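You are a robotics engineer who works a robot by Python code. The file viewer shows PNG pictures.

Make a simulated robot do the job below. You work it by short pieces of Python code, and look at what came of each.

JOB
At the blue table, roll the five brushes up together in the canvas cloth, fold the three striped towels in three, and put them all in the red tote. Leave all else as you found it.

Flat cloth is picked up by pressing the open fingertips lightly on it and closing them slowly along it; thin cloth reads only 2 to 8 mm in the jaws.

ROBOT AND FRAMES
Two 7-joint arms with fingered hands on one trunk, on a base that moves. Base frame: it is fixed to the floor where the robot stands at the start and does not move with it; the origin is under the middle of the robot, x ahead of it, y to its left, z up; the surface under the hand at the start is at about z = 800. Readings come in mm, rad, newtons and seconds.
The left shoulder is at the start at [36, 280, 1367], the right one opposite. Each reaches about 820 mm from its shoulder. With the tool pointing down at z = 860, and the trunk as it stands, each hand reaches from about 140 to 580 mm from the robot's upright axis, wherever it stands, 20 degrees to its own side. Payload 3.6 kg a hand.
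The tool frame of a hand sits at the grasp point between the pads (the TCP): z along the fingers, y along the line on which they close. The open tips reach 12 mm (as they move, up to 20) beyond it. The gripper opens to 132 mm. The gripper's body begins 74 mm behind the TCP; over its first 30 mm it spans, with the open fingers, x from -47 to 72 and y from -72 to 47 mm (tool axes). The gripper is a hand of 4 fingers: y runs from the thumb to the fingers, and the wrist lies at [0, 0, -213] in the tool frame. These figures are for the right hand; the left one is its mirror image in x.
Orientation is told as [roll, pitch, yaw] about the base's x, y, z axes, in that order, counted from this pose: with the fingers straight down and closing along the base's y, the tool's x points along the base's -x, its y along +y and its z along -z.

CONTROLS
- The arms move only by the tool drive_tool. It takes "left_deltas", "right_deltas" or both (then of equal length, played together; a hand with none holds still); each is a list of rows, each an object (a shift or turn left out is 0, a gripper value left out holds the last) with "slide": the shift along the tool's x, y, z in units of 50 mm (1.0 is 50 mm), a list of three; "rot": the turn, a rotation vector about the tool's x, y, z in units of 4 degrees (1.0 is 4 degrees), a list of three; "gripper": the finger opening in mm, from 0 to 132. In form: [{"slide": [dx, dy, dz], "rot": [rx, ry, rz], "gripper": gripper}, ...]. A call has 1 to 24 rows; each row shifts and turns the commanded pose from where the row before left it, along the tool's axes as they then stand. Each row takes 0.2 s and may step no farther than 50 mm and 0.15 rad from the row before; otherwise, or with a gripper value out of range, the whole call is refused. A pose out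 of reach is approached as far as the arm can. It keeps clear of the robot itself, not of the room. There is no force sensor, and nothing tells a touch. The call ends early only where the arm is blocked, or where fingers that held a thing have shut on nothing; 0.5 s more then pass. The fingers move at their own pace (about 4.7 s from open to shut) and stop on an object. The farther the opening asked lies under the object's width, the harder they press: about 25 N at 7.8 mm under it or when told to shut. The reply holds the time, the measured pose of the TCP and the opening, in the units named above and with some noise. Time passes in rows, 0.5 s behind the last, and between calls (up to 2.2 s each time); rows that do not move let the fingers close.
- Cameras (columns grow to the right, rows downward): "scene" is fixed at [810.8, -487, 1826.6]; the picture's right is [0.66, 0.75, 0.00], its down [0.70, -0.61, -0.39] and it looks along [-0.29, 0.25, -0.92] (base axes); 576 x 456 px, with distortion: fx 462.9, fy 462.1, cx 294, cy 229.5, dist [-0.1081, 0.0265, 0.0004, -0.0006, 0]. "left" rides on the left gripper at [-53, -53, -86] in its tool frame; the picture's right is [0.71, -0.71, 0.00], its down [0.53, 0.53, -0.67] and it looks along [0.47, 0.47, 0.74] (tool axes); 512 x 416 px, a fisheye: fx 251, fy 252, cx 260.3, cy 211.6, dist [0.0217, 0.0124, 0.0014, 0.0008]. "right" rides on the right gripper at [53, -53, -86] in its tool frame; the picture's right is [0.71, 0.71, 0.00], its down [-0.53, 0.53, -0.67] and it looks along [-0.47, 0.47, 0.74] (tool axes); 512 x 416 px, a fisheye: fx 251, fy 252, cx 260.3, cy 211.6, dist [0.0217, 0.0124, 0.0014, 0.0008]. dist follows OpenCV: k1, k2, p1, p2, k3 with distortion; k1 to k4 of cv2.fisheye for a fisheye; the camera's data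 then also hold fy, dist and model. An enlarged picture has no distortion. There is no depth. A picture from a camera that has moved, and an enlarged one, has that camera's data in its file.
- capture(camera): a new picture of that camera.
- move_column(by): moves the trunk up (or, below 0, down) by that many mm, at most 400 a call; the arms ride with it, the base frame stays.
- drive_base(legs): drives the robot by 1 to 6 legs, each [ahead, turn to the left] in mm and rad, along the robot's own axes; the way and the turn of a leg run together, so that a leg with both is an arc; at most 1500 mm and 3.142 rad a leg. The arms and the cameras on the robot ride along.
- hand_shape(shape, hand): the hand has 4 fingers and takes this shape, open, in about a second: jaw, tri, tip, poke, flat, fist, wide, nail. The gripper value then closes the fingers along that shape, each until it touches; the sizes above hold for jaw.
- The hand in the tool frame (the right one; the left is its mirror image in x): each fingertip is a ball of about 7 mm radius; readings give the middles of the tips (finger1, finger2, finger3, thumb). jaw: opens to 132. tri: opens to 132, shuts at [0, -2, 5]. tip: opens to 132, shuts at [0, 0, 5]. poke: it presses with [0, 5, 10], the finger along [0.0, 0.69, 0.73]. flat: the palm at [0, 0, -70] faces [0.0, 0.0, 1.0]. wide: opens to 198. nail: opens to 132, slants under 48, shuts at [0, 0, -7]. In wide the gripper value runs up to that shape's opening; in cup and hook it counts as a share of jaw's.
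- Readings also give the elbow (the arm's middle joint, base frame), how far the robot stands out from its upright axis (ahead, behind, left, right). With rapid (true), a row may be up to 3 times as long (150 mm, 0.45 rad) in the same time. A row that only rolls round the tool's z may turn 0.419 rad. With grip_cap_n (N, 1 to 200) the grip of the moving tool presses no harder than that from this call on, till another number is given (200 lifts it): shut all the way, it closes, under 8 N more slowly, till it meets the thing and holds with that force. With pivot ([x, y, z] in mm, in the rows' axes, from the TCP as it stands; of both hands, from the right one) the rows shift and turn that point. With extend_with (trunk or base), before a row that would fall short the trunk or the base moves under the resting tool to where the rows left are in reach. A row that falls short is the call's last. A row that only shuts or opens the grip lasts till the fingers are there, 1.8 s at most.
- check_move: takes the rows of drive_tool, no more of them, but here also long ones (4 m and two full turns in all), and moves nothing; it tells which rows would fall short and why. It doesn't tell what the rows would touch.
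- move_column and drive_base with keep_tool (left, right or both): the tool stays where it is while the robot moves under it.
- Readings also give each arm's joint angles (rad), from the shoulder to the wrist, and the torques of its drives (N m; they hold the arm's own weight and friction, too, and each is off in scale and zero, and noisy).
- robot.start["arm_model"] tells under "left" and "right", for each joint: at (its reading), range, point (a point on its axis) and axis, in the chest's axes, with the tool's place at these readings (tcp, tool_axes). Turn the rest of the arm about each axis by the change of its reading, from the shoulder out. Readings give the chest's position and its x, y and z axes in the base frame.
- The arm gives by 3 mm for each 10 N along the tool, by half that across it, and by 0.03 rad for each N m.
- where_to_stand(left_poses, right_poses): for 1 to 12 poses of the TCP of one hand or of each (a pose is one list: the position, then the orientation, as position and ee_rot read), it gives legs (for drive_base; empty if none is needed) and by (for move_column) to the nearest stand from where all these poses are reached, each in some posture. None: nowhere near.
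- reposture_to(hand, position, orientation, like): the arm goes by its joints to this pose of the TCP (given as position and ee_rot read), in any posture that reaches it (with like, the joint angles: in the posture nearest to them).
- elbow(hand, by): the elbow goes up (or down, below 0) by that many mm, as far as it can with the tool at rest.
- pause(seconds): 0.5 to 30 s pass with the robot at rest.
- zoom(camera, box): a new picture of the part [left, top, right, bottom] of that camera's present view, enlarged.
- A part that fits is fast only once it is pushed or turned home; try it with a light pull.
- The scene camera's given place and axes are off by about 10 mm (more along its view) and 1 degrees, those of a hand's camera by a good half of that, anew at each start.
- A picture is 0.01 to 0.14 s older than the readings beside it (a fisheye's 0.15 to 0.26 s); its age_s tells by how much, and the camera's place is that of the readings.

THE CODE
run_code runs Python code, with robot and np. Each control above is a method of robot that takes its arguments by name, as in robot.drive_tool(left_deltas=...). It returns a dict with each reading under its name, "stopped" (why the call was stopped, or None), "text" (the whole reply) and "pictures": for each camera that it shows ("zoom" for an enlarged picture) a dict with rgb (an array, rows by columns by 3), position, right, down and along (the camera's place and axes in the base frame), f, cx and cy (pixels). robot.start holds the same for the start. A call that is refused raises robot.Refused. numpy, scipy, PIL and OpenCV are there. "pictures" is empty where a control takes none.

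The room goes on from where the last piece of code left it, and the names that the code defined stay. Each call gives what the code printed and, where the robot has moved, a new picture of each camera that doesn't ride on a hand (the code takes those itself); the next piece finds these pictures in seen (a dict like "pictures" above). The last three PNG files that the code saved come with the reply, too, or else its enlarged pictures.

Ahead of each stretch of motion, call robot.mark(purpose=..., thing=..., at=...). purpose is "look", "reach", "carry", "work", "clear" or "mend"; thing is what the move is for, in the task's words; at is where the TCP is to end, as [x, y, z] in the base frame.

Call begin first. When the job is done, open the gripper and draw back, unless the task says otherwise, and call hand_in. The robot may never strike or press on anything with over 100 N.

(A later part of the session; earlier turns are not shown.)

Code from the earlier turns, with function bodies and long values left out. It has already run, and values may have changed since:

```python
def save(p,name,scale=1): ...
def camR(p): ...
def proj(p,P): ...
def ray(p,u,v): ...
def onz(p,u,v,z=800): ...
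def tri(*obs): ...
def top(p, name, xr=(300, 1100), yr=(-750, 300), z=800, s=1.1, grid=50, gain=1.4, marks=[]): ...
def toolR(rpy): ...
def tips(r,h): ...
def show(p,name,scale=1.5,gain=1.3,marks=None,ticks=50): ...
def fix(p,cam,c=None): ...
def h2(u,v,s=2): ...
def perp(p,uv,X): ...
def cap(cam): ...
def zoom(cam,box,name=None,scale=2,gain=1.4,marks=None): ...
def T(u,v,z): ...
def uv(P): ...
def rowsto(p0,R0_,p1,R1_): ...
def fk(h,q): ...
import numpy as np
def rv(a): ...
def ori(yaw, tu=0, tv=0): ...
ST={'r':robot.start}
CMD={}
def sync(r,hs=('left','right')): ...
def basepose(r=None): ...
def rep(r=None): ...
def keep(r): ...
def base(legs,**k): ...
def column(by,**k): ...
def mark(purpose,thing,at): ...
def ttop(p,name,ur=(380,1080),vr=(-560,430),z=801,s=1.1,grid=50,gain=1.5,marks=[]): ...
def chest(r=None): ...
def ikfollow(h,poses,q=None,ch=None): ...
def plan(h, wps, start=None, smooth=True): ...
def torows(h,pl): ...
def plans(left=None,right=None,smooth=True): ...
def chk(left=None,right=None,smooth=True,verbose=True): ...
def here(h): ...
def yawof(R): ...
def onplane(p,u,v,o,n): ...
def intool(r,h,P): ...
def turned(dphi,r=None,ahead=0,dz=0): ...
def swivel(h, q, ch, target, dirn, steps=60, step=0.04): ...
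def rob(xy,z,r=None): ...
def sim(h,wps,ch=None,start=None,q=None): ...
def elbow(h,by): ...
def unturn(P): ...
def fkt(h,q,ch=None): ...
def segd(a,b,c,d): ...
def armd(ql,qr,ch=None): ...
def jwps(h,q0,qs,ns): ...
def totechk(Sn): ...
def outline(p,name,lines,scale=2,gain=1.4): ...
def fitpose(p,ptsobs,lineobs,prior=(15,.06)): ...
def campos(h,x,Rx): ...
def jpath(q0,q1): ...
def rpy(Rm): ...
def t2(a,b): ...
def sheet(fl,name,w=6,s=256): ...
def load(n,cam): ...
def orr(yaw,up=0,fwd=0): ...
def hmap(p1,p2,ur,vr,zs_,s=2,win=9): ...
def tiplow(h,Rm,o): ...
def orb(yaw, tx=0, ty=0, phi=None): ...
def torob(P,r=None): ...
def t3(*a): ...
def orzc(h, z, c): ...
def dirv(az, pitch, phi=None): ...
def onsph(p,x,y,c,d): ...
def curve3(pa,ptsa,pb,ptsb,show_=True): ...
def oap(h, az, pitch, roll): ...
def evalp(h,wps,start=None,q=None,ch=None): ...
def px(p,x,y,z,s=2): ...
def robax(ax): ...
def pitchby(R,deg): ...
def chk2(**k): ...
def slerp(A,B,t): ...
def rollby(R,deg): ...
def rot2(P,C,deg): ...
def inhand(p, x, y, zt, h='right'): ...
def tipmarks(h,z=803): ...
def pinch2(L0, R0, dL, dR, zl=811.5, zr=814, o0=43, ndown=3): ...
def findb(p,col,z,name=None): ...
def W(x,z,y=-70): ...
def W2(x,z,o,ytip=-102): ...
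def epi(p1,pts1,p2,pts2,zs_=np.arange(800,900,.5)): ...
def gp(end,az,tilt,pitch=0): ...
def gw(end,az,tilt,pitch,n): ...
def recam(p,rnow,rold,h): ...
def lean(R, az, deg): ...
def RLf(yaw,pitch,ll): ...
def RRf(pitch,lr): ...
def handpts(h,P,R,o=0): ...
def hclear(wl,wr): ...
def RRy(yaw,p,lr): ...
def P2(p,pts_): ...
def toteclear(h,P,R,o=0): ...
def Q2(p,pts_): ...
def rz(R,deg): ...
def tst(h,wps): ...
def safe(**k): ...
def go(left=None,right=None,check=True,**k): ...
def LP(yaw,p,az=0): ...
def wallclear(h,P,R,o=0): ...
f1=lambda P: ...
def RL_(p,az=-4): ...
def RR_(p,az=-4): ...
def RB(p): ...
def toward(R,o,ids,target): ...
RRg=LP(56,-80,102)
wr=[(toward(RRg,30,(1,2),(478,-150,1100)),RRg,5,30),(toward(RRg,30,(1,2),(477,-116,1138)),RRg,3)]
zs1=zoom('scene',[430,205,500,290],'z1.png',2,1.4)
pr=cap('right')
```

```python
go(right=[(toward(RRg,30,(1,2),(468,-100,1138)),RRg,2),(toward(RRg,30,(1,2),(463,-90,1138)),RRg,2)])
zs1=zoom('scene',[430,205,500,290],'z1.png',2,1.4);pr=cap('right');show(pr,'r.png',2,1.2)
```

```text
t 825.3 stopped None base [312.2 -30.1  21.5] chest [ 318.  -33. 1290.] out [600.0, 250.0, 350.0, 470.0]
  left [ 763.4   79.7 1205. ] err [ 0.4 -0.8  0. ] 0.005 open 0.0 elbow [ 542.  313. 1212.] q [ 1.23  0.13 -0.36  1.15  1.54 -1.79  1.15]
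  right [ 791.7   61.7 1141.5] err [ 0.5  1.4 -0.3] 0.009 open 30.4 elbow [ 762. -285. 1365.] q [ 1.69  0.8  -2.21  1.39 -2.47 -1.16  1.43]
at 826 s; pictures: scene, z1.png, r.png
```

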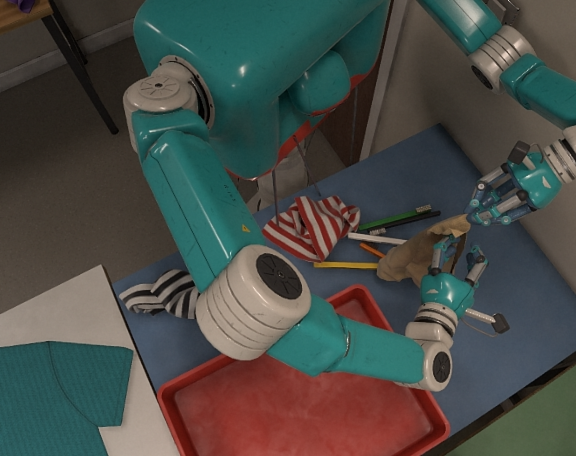

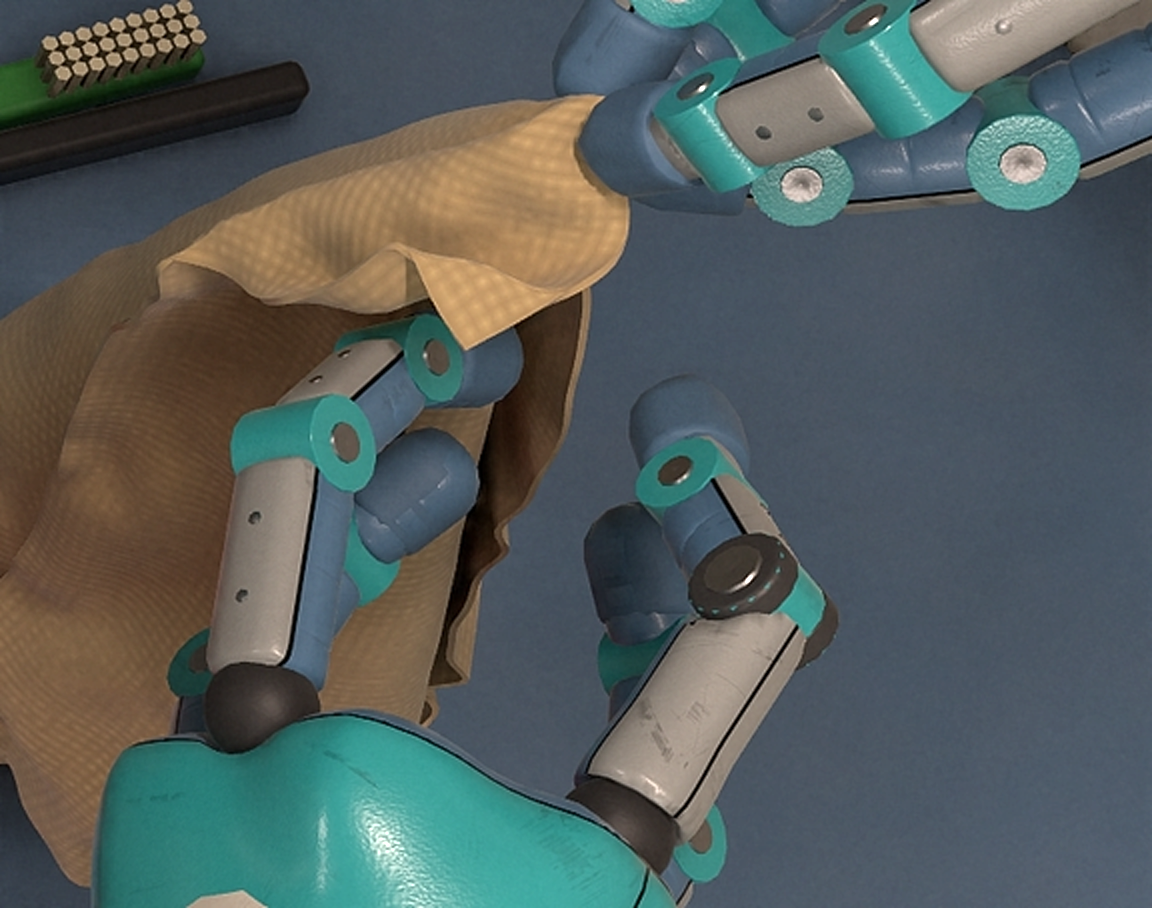

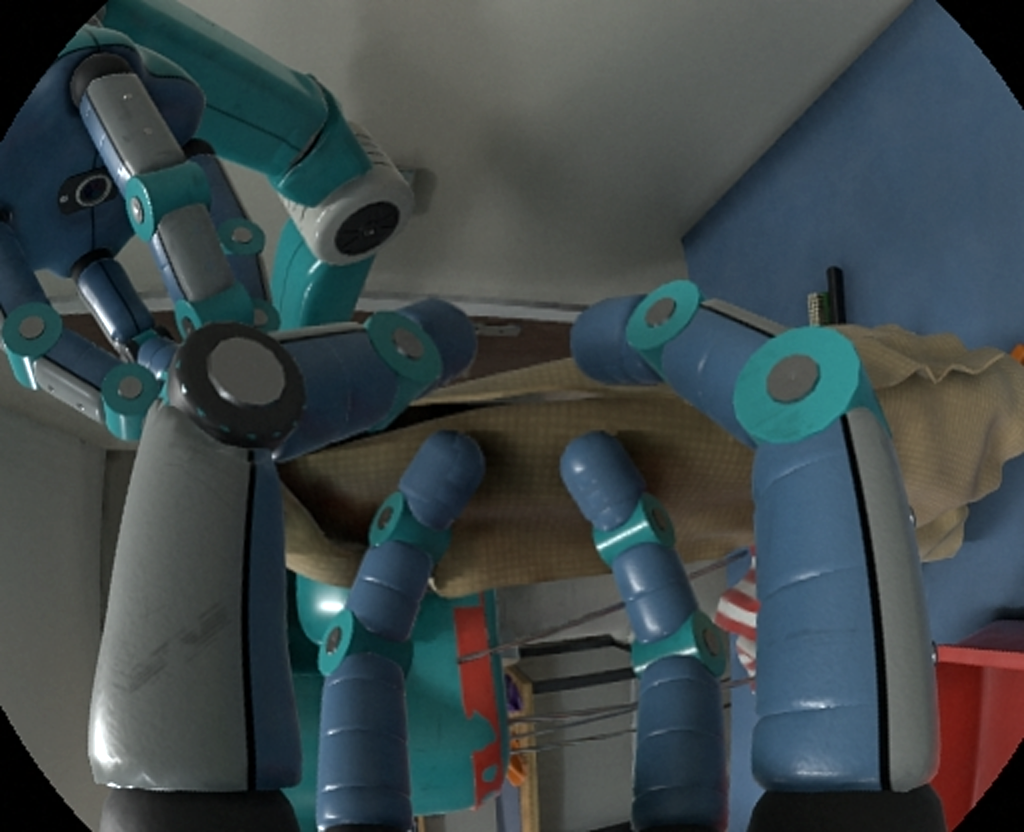

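```python
RRg2=LP(52,-78,108)
wr=[(toward(RRg,30,(1,2),(484,-122,1125)),RRg,2,44),(toward(RRg2,44,(1,2),(520,-122,1010)),RRg2,4),(toward(RRg2,44,(1,2),(521,-108,988)),RRg2,2),(toward(RRg2,44,(1,2),(482,-104,992)),RRg2,4)]
tst('right',wr);print(toteclear('right',wr[-1][0],RRg2,44))
go(right=wr)
zs1=zoom('scene',[400,230,490,320],'z1.png',2,1.4);pr=cap('right');show(pr,'r.png',2,1.2)
```

```text
right q [ 1.25  0.45 -2.04  0.62 -2.75 -1.48  1.57] elbow vmax -161 zmin 1137 rob [ 332. -339. 1205.] err 79.1 ['right hand would fall short: row 6, 7 (row 6: the arm is stretched; short by 18.0 mm and 0.017 rad; another posture of the arm reaches the last pose; with extend_with the']
68
Traceback (most recent call last):
  File "code341", line 4, in <module>
    go(right=wr)
    ~~^^^^^^^^^^
  File "code304", line 7, in go
    assert 'would fall short' not in t_,[l for l in t_.split('\n') if 'short' in l]
           ^^^^^^^^^^^^^^^^^^^^^^^^^^^^
AssertionError: ['right hand would fall short: row 6, 7 (row 6: the arm is stretched; short by 18.0 mm and 0.017 rad; another posture of the arm reaches the last pose; with extend_with the robot looks for a place from which the rows are in reach)']
at 829 s; pictures: scene
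```

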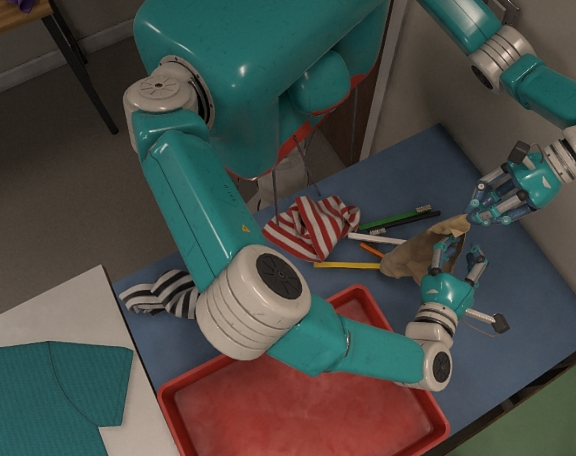

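```python
RRg2=LP(50,-72,97)
wr=[(toward(RRg,30,(1,2),(484,-122,1125)),RRg,2,44),(toward(RRg2,44,(1,2),(519,-122,1010)),RRg2,4),(toward(RRg2,44,(1,2),(520,-108,988)),RRg2,2),(toward(RRg2,44,(1,2),(482,-104,992)),RRg2,4)]
go(right=wr)
zs1=zoom('scene',[400,230,490,320],'z1.png',2,1.4);pr=cap('right');show(pr,'r.png',2,1.2)
```

```text
t 831.9 stopped None base [312.2 -30.1  21.5] chest [ 318.  -33. 1290.] out [620.0, 250.0, 350.0, 440.0]
  left [ 763.3   79.7 1205. ] err [ 0.3 -0.8  0. ] 0.005 open 0.0 elbow [ 542.  313. 1212.] q [ 1.23  0.13 -0.36  1.15  1.54 -1.79  1.15]
  right [817.7  56.7 994.6] err [-1.1  1.2 -0.6] 0.004 open 43.9 elbow [ 764. -253. 1272.] q [ 1.44  0.61 -2.26  1.09 -2.48 -1.11  1.44]
at 833 s; pictures: scene, z1.png, r.png
```

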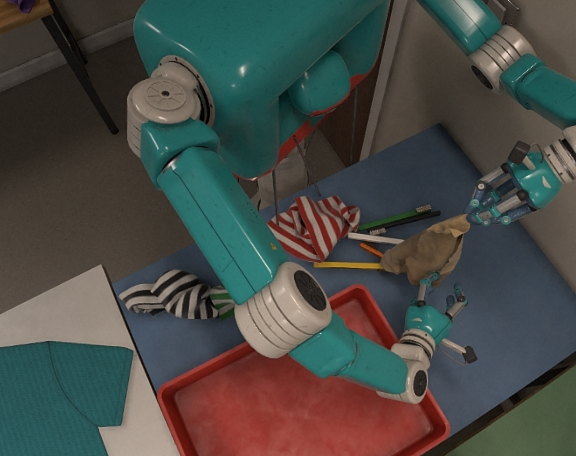

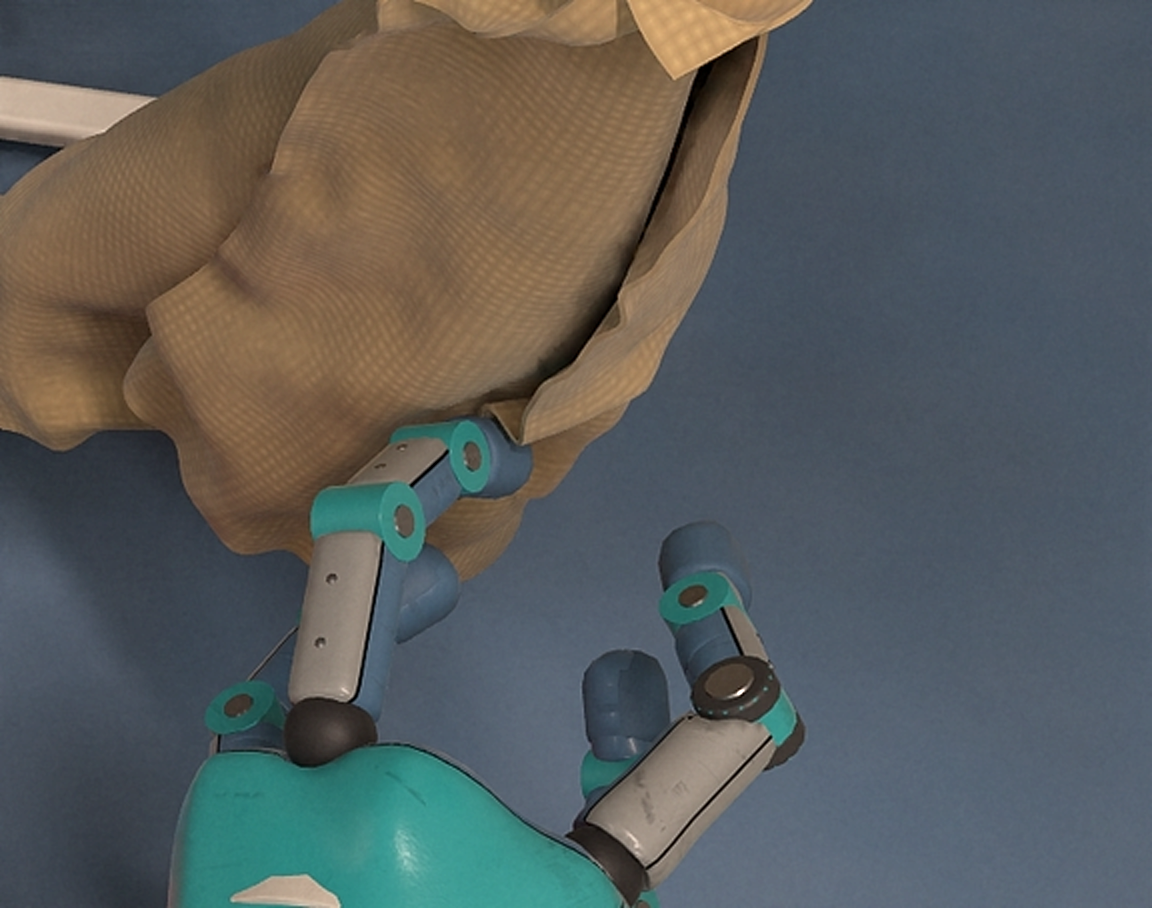

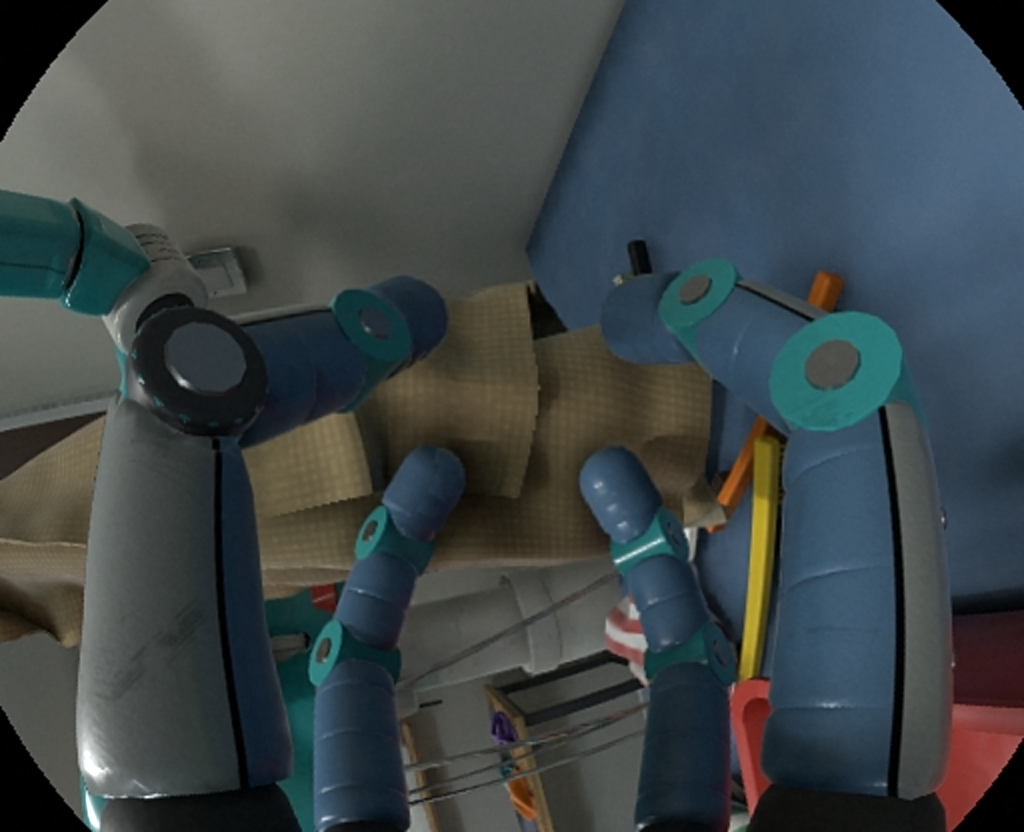

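```python
RLh=RL_(-62,0)
wl=[(None,None,3),(rob((500,-15),1230),slerp(CMD['left'][1],RLh,.45),8),(rob((535,45),1255),RLh,10)]
tst('left',wl)
for yaw,az,p in ((135,12,-112),(135,20,-115),(120,12,-115)):
    Rg=LP(yaw,p,az)
    wr=[(rob((505,-170),995),None,3,70),(rob((470,-130),990),slerp(RRg2,Rg,.5),9),(rob((445,0),985),Rg,9)]
    tst('right',wr)
    Q,E,e=evalp('right',wr+[(rob((515,25),1015),Rg,4)]);print(np.round(Q[-1],2),e)
    a=plan('left',wl);b=plan('right',wr);print(min(hclear([(uv(x[0]),x[1]) for x in a],[(uv(x[0]),x[1]) for x in b])),min(toteclear('right',uv(x[0]),x[1],70) for x in b),min(wallclear('right',uv(x[0]),x[1],70)[1] for x in b))
```

```text
left q [ 0.97  0.01 -0.48  1.94 -0.21 -1.89  3.  ] elbow vmax 362 zmin 1120 rob [ 298.  220. 1130.] err 0.0 ['every row is in reach']
right q [-0.08 -0.25 -0.55  1.3  -2.86 -0.69 -1.36] elbow vmax -204 zmin 979 rob [  23. -196.  992.] err 0.0 ['every row is in reach']
[ 0.15 -0.34 -0.42  1.13 -2.83 -0.64 -1.38] 0.042085990024504444
164 35 49
right q [ 0.01 -0.11 -0.64  1.29 -2.8  -0.71 -1.25] elbow vmax -233 zmin 978 rob [  47. -236.  983.] err 0.0 ['every row is in reach']
[ 0.22 -0.2  -0.53  1.13 -2.78 -0.66 -1.25] 0.014984913721464984
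164 34 39
right q [ 0.49  0.14 -1.38  1.26 -1.64 -1.33 -1.57] elbow vmax -236 zmin 1016 rob [ 176. -291. 1016.] err 0.0 ['every row is in reach']
[ 0.64  0.05 -1.3   1.08 -1.56 -1.24 -1.52] 0.026319369166451664
164 34 39
at 834 s; pictures: scene
```

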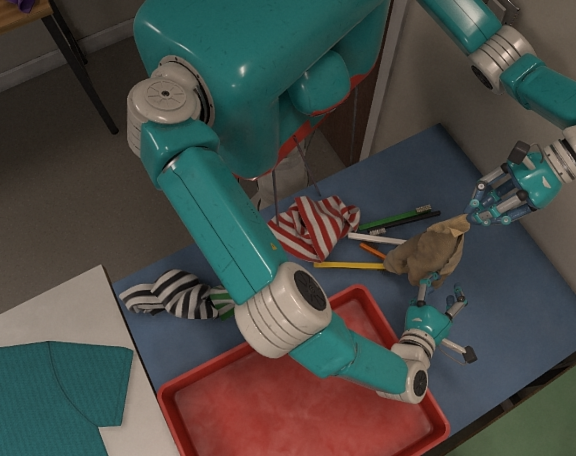

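```python
for yw,y1,y2,p3 in ((398,-80,-45,(535,40,1248)),(398,-90,-70,(530,25,1248)),(402,-95,-80,(540,40,1245))):
    RLh=LP(yw,-64,0)
    wl=[(None,None,2),(rob((470,y1),1212),slerp(CMD['left'][1],RLh,.4),7),(rob((510,y2),1230),slerp(CMD['left'][1],RLh,.8),7),(rob(p3[:2],p3[2]),RLh,6)]
    tst('left',wl);Q,E,e=evalp('left',wl);print(np.round(E[::2,1]),np.round(Q[::3,5],2))
```

```text
left q [ 0.96  0.04 -0.53  1.95 -0.21 -1.85  2.94] elbow vmax 334 zmin 1118 rob [ 298.  229. 1127.] err 0.0 ['every row is in reach']
[314. 323. 332. 334. 328. 318. 305. 291. 282. 283. 288.] [-1.79 -1.65 -1.49 -1.44 -1.52 -1.66 -1.76 -1.85]
left q [ 0.97  0.01 -0.56  1.93 -0.24 -1.86  2.95] elbow vmax 330 zmin 1123 rob [ 297.  217. 1129.] err 0.0 ['every row is in reach']
[314. 323. 330. 329. 322. 310. 294. 276. 264. 266. 275.] [-1.79 -1.65 -1.48 -1.43 -1.5  -1.64 -1.75 -1.86]
left q [ 0.94  0.01 -0.51  1.93 -0.24 -1.82  2.97] elbow vmax 329 zmin 1120 rob [ 292.  222. 1121.] err 0.0 ['every row is in reach']
[314. 322. 329. 326. 318. 304. 285. 265. 252. 258. 274.] [-1.79 -1.64 -1.47 -1.42 -1.48 -1.62 -1.72 -1.82]
at 834 s; pictures: scene
```

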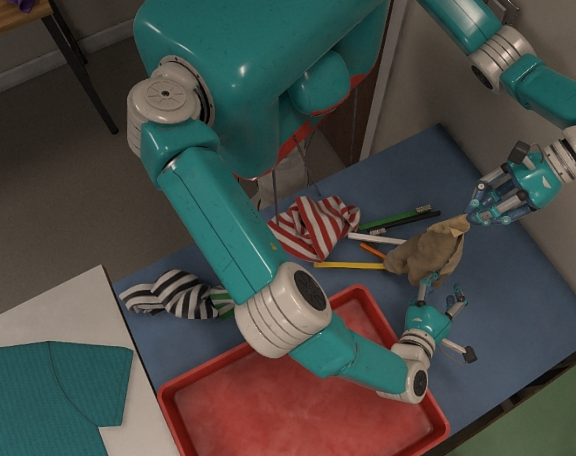

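```python
RLh=LP(400,-64,0)
wl=[(None,None,2),(rob((505,-85),1212),slerp(CMD['left'][1],RLh,.4),7),(rob((548,-55),1230),slerp(CMD['left'][1],RLh,.8),7),(rob((545,38),1248),RLh,6)]
tst('left',wl);Q,E,e=evalp('left',wl);print(np.round(E[::2,1]))
Rg=LP(132,-112,14)
wr=[(rob((505,-175),995),None,3,70),(rob((440,-170),995),slerp(RRg2,Rg,.5),9),(rob((435,-15),985),Rg,10)]
tst('right',wr)
a=plan('left',wl);b=plan('right',wr);print(min(hclear([(uv(x[0]),x[1]) for x in a],[(uv(x[0]),x[1]) for x in b])),min(toteclear('right',uv(x[0]),x[1],70) for x in b),[round(np.linalg.norm((x[0]-y[0])[:2])) for x,y in zip(a,b)])
Q,E,e=evalp('right',wr);print(np.round(Q[::3],2))
```

```text
left q [ 0.95  0.01 -0.5   1.91 -0.23 -1.82  2.94] elbow vmax 331 zmin 1125 rob [ 296.  222. 1125.] err 0.0 ['every row is in reach']
[314. 322. 331. 330. 324. 314. 300. 284. 274. 275. 280.]
right q [ 0.5   0.24 -1.44  1.4  -1.54 -1.33 -1.83] elbow vmax -262 zmin 1022 rob [ 183. -321. 1022.] err 0.1 ['every row is in reach']
164 31 [86, 110, 120, 118, 113, 107, 102, 100, 101, 105, 113, 123, 132, 139, 144, 145, 144, 142, 139, 135, 129, 122]
[[ 1.42  0.65 -2.28  1.04 -2.5  -1.18  1.44]
 [ 1.42  0.78 -2.28  1.16 -2.5  -1.11  1.31]
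 [ 1.36  1.02 -2.11  1.6  -2.33 -0.65  0.8 ]
 [ 0.84  1.17 -1.48  1.91 -1.85 -0.23 -0.16]
 [ 0.63  1.1  -1.4   2.06 -1.12 -0.52 -1.25]
 [ 0.55  0.9  -1.44  2.03 -1.16 -0.87 -1.58]
 [ 0.5   0.59 -1.44  1.82 -1.33 -1.13 -1.78]
 [ 0.5   0.24 -1.44  1.4  -1.54 -1.33 -1.83]]
at 834 s; pictures: scene
```

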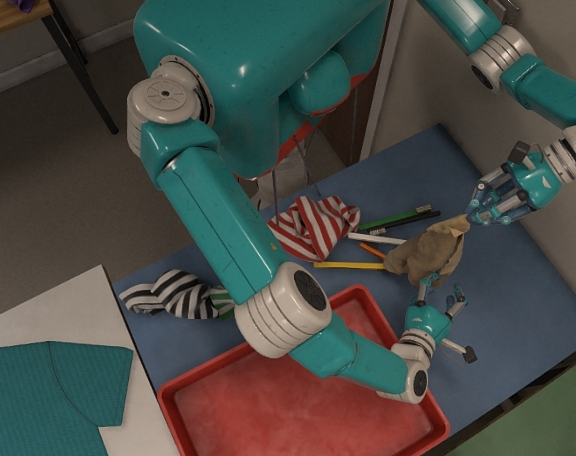

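```python
elbow('left',-35)
Q,E,e=evalp('left',wl);print(np.round(E[::2,1]),np.round(Q[:,5].min(),2))
go(left=wl,right=wr,vmax=320)
keep(robot.pause(seconds=1.0))
zs1=zoom('scene',[420,190,576,340],'z1.png',2,1.3);pr=cap('right');show(pr,'r.png',2,1.4)
```

```text
t 835.2 stopped None base [312.2 -30.1  21.5] chest [ 318.  -33. 1289.] out [620.0, 250.0, 350.0, 440.0]
  left [ 763.4   80.  1204.9] err [ 0.4 -0.5 -0.1] 0.005 open 0.0 elbow [ 544.  292. 1201.] q [ 1.21  0.04 -0.22  1.14  1.39 -1.89  1.14]
  right [818.   56.7 994.6] err [-0.8  1.2 -0.6] 0.004 open 43.9 elbow [ 764. -253. 1272.] q [ 1.44  0.61 -2.26  1.08 -2.48 -1.12  1.44]
[292. 297. 300. 295. 286. 274. 260. 245. 235. 235. 239.] -1.89
t 840.6 stopped None base [312.2 -30.   21.5] chest [ 317.  -33. 1290.] out [560.0, 260.0, 360.0, 370.0]
  left [ 806.2  203.8 1248.2] err [ 0.7 -0.9  0.2] 0.004 open 0.0 elbow [ 498.  244. 1109.] q [ 0.89 -0.13 -0.4   1.9  -0.37 -1.77  2.78]
  right [721.8 116.5 985.1] err [-0.8  1.4  0.1] 0.006 open 69.5 elbow [ 595. -262. 1019.] q [ 0.48  0.23 -1.42  1.41 -1.56 -1.31 -1.84]
at 843 s; pictures: scene, z1.png, r.png
```

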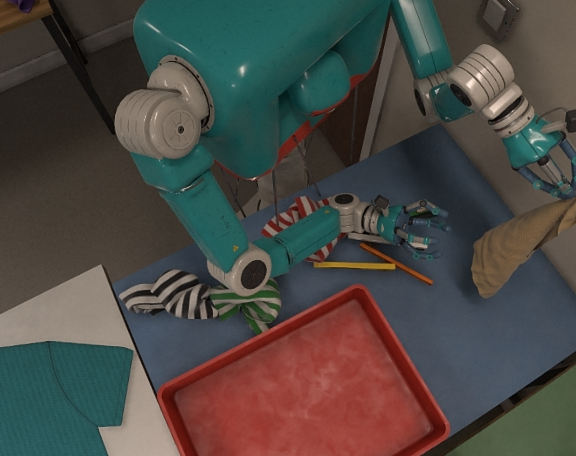

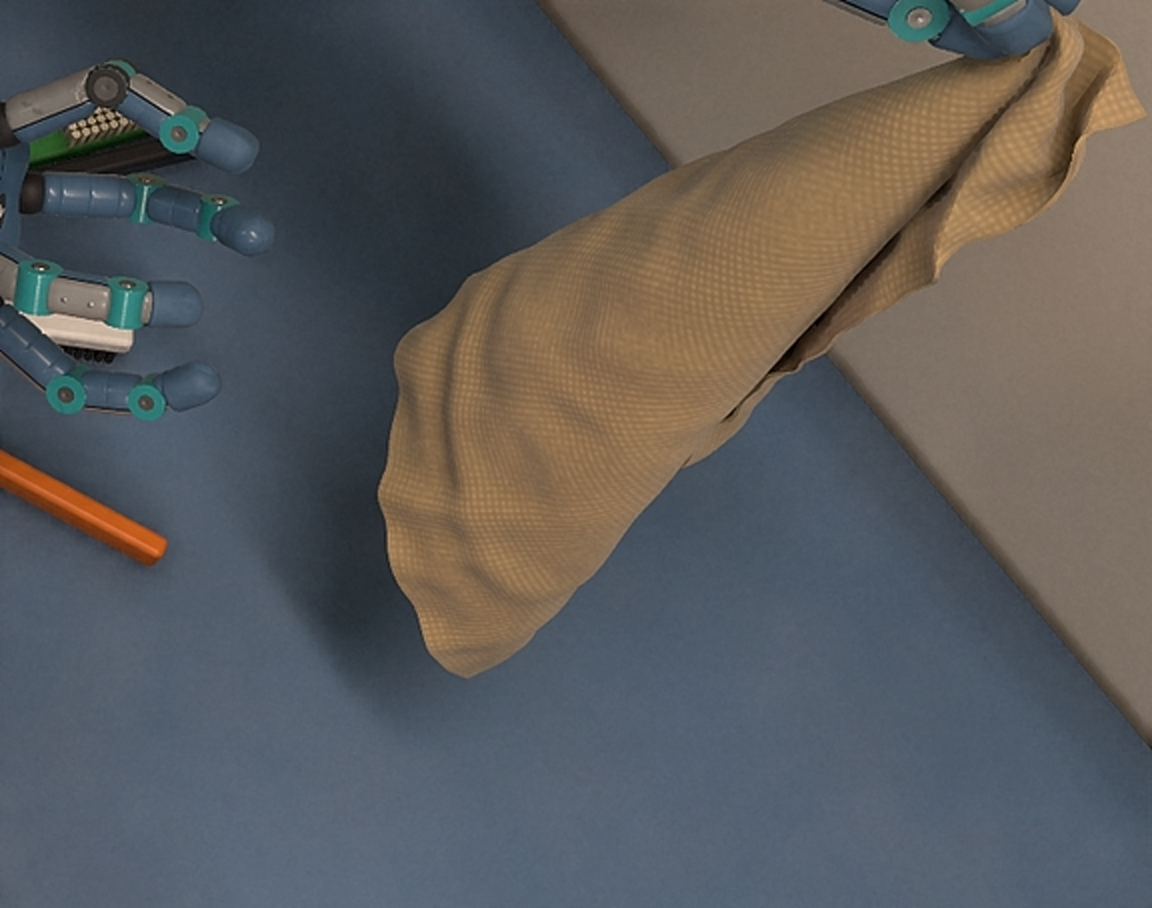

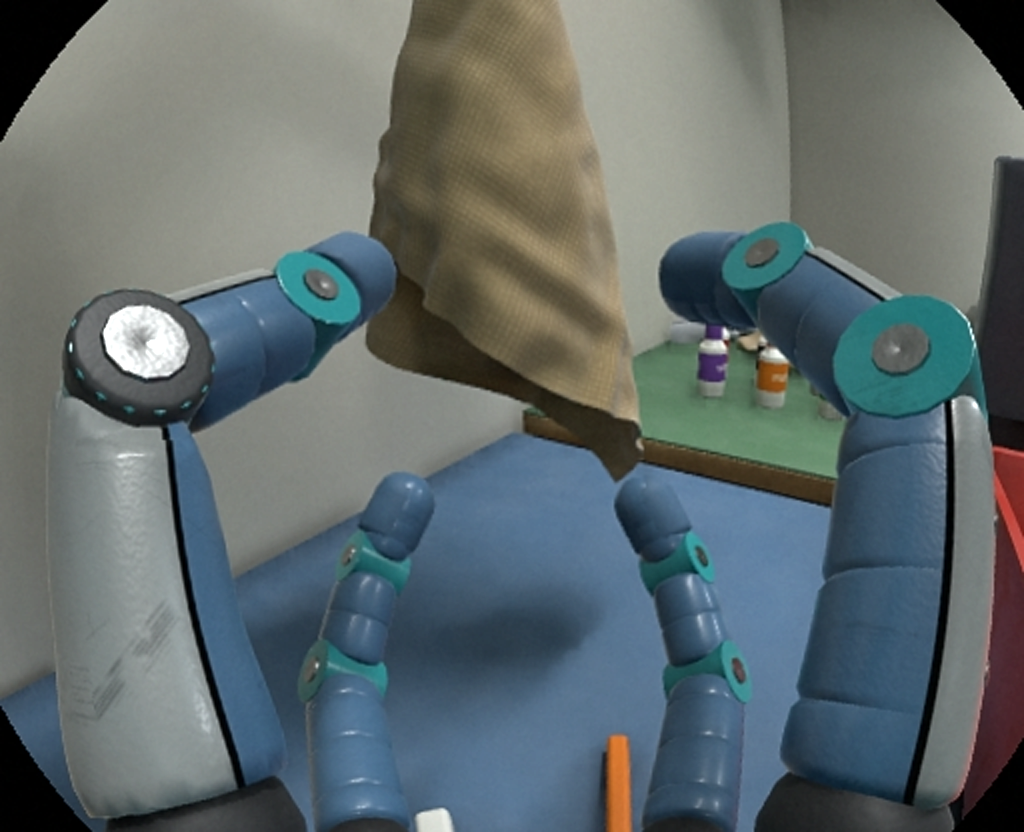

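```python
zr=zoom('right',[165,90,335,250],'z3.png',2,1.5);pl=cap('left');zl=zoom('left',[215,190,330,320],'z2.png',2,1.5);zs1=zoom('scene',[460,215,540,305],'z1.png',2,1.3)
```

```text
at 847 s; pictures: z3.png, z2.png, z1.png
```

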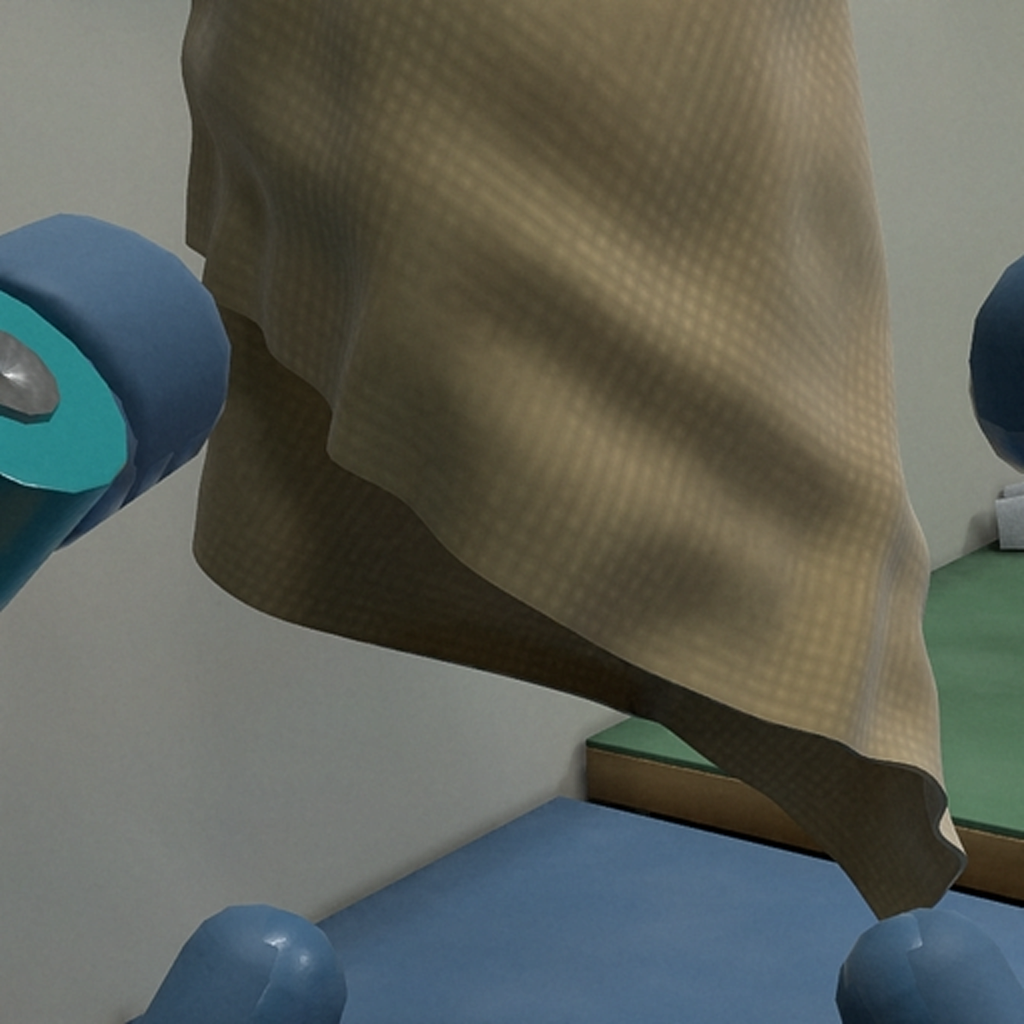

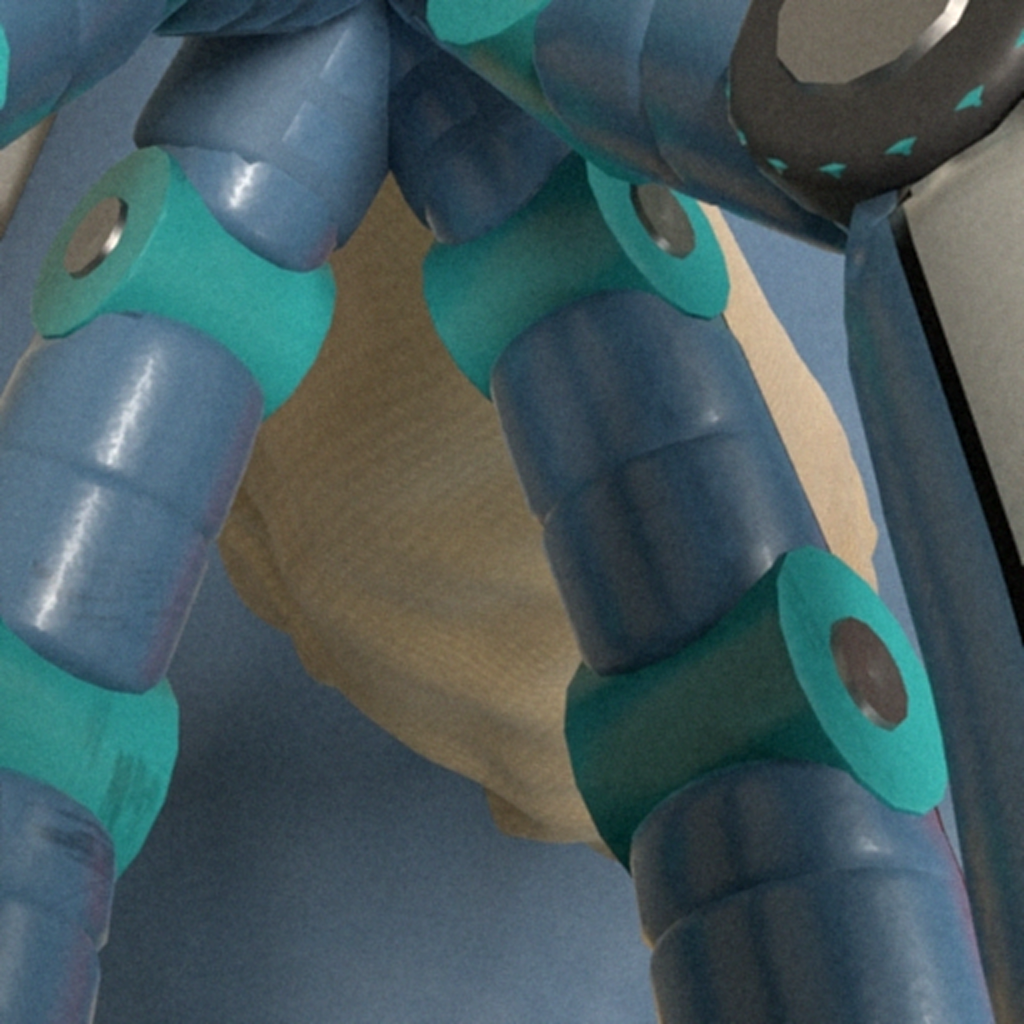

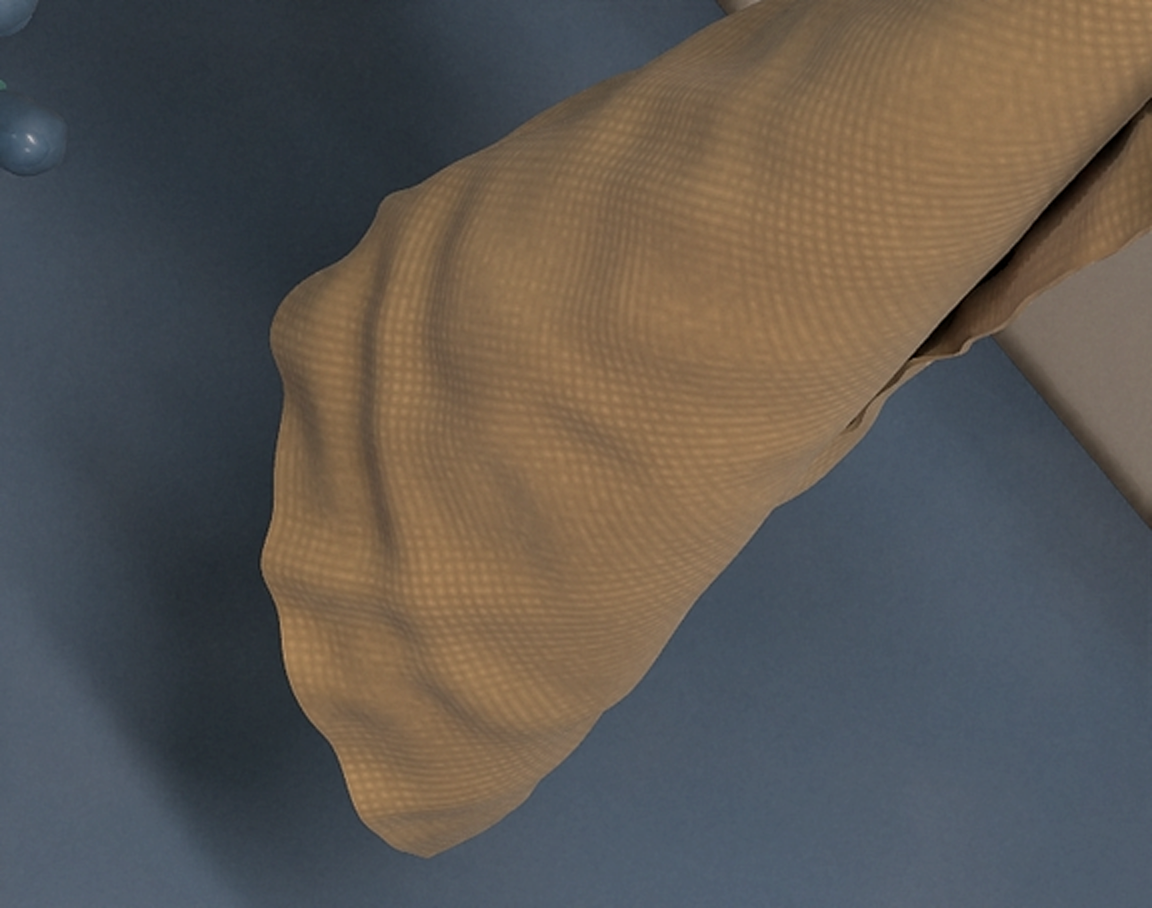

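```python
edge_r=[(188,243),(205,260),(218,305),(258,322),(275,358),(325,400),(330,455),(400,497),(460,560),(560,622),(660,680),(760,720),(860,752)]
print('vs left cam');_=epi(zr,edge_r,zl,[(200,430),(220,545),(255,610),(290,632),(315,678),(400,740),(485,787),(503,832),(600,845),(800,800),(878,560),(850,440),(710,205)],np.arange(960,1070,.25))
print('vs scene');_=epi(zr,edge_r[4:],zs1,[(450,165),(385,200),(365,240),(290,290),(272,335),(283,390),(262,565),(290,680),(335,750),(362,820),(428,857)],np.arange(960,1070,.25))
print(np.round(zr['position']),np.round(torob(np.array(zr['position']))))
for x,y in ((188,243),(195,550),(300,625)):
    print([np.round(torob(np.array(zr['position'])+d*ray(zr,*h2(x,y)))).tolist() for d in (220,250,280,310)])
```

```text
vs left cam
[ 536.   70. 1026.] 0.6
[ 571.   87. 1024.] 8.4
[ 532.   65. 1017.] 1.7
[ 523.   54. 1015.] 7.7
[ 524.   53. 1010.] 1.3
[ 516.   42. 1005.] 1.0
[518.  43. 998.] 0.3
[509.  30. 994.] 1.4
[510.  23. 986.] 3.8
[511.  10. 977.] 1.2
[513.  -2. 969.] 2.0
[516. -15. 964.] 1.2
[515. -28. 960.] 57.9
vs scene
[ 506.   43. 1011.] 5.8
[ 505.   37. 1006.] 5.4
[ 502.   36. 1000.] 2.7
[503.  28. 994.] 2.1
[500.  19. 988.] 2.1
[502.   8. 980.] 0.8
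[514.  -2. 969.] 1.5
[522. -14. 961.] 1.0
[515. -28. 960.] 66.8
[ 649.  -77. 1020.] [ 349.  -36. 1020.]
[[540.0, 73.0, 1026.0], [566.0, 88.0, 1026.0], [592.0, 102.0, 1027.0], [619.0, 117.0, 1028.0]]
[[535.0, 76.0, 981.0], [560.0, 91.0, 976.0], [585.0, 106.0, 971.0], [611.0, 121.0, 966.0]]
[[540.0, 62.0, 968.0], [565.0, 75.0, 961.0], [591.0, 88.0, 954.0], [617.0, 102.0, 947.0]]
at 847 s; pictures: none, as the robot has not moved
```

```python
for az,p,yw,pos in ((15,-60,400,(548,45,1248)),(25,-58,400,(555,50,1248)),(30,-58,402,(560,55,1248)),(40,-56,400,(560,55,1245))):
    w=[(rob(pos[:2],pos[2]),LP(yw,p,az),6)];print(az);tst('left',w)
for az,p,pos in ((0,-120,(525,45,1025)),(-8,-120,(520,40,1025))):
    tst('right',[(rob(pos[:2],pos[2]),LP(112,p,az),8)])
```

```text
15
left q [ 0.99 -0.19 -0.39  1.73 -0.55 -1.91  2.92] elbow vmax 240 zmin 1111 rob [ 280.  161. 1133.] err 0.0 ['every row is in reach']
25
left q [ 1.06 -0.25 -0.34  1.57 -0.67 -1.96  3.  ] elbow vmax 238 zmin 1114 rob [ 282.  141. 1151.] err 0.0 ["left hand would fall short: row 6 (row 6: the arm would meet the robot's body; short by 3.0 mm and 0.07 rad; another posture of the arm reaches the last pose; with extend"]
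30
left q [ 1.06 -0.36 -0.22  1.49 -0.86 -1.89  3.  ] elbow vmax 237 zmin 1114 rob [ 266.  113. 1154.] err 0.0 ["left hand would fall short: row 5, 6 (row 5: the arm would meet the robot's body; short by 4.0 mm and 0.087 rad; another posture of the arm reaches the last pose; with ex"]
40
left q [ 1.15 -0.4  -0.08  1.32 -1.02 -1.9   3.  ] elbow vmax 234 zmin 1117 rob [ 269.   99. 1176.] err 23.5 ["left hand would fall short: row 4, 5, 6 (row 4: the arm would meet the robot's body; short by 4.0 mm and 0.122 rad; another posture of the arm reaches the last pose; with"]
right q [ 0.73 -0.23 -1.26  0.64 -1.57 -1.43 -1.32] elbow vmax -109 zmin 1021 rob [ 210. -168. 1065.] err 0.0 ["right hand would fall short: row 8 (row 8: the arm would meet the robot's body; short by 15.0 mm and 0.052 rad; the last pose is in reach with the trunk moved by -50.0 mm"]
right q [ 0.75 -0.35 -1.2   0.44 -1.55 -1.53 -1.32] elbow vmax -80 zmin 1020 rob [ 200. -132. 1079.] err 0.1 ["right hand would fall short: row 7, 8 (row 7: the arm would meet the robot's body; short by 14.0 mm and 0.052 rad; the last pose is in reach with the trunk moved by -100."]
at 849 s; pictures: scene
```

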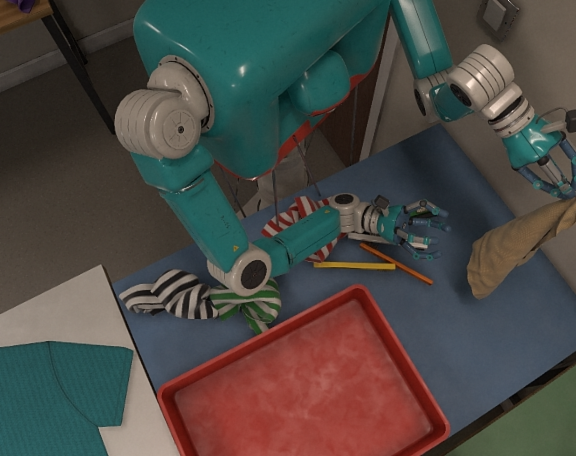

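```python
Rg=LP(115,-117,12)
wl=[(rob((540,36),1250),LP(400,-61,15),6)]
wr=[(rob((462,18),985),Rg,6,60)]
tst('left',wl);tst('right',wr+[(rob((512,38),1022),Rg,4)])
go(left=wl,right=wr)
keep(robot.pause(seconds=0.8))
pr=cap('right');show(pr,'r.png',2,1.4);pl=cap('left');zl=zoom('left',[215,190,330,320],'z2.png',2,1.5);zs1=zoom('scene',[440,205,540,305],'z1.png',2,1.3)
```

```text
left q [ 0.99 -0.21 -0.42  1.73 -0.58 -1.92  2.93] elbow vmax 239 zmin 1111 rob [ 277.  156. 1133.] err 0.0 ['every row is in reach']
right q [ 0.67  0.01 -1.33  1.03 -1.55 -1.28 -1.41] elbow vmax -174 zmin 1019 rob [ 219. -241. 1047.] err 0.0 ['every row is in reach']
t 850.1 stopped None base [312.2 -30.   21.5] chest [ 317.  -33. 1288.] out [560.0, 260.0, 360.0, 340.0]
  left [ 802.2  200.1 1249.4] err [ 0.6 -0.9 -0.6] 0.006 open 0.0 elbow [ 520.  233. 1140.] q [ 1.03 -0.15 -0.47  1.74 -0.49 -1.96  2.99]
  right [734.7 157.1 985. ] err [-0.9  1.4  0. ] 0.004 open 59.9 elbow [ 587. -205. 1024.] q [ 0.56  0.06 -1.4   1.12 -1.61 -1.36 -1.43]
at 851 s; pictures: scene, r.png, z2.png, z1.png
```

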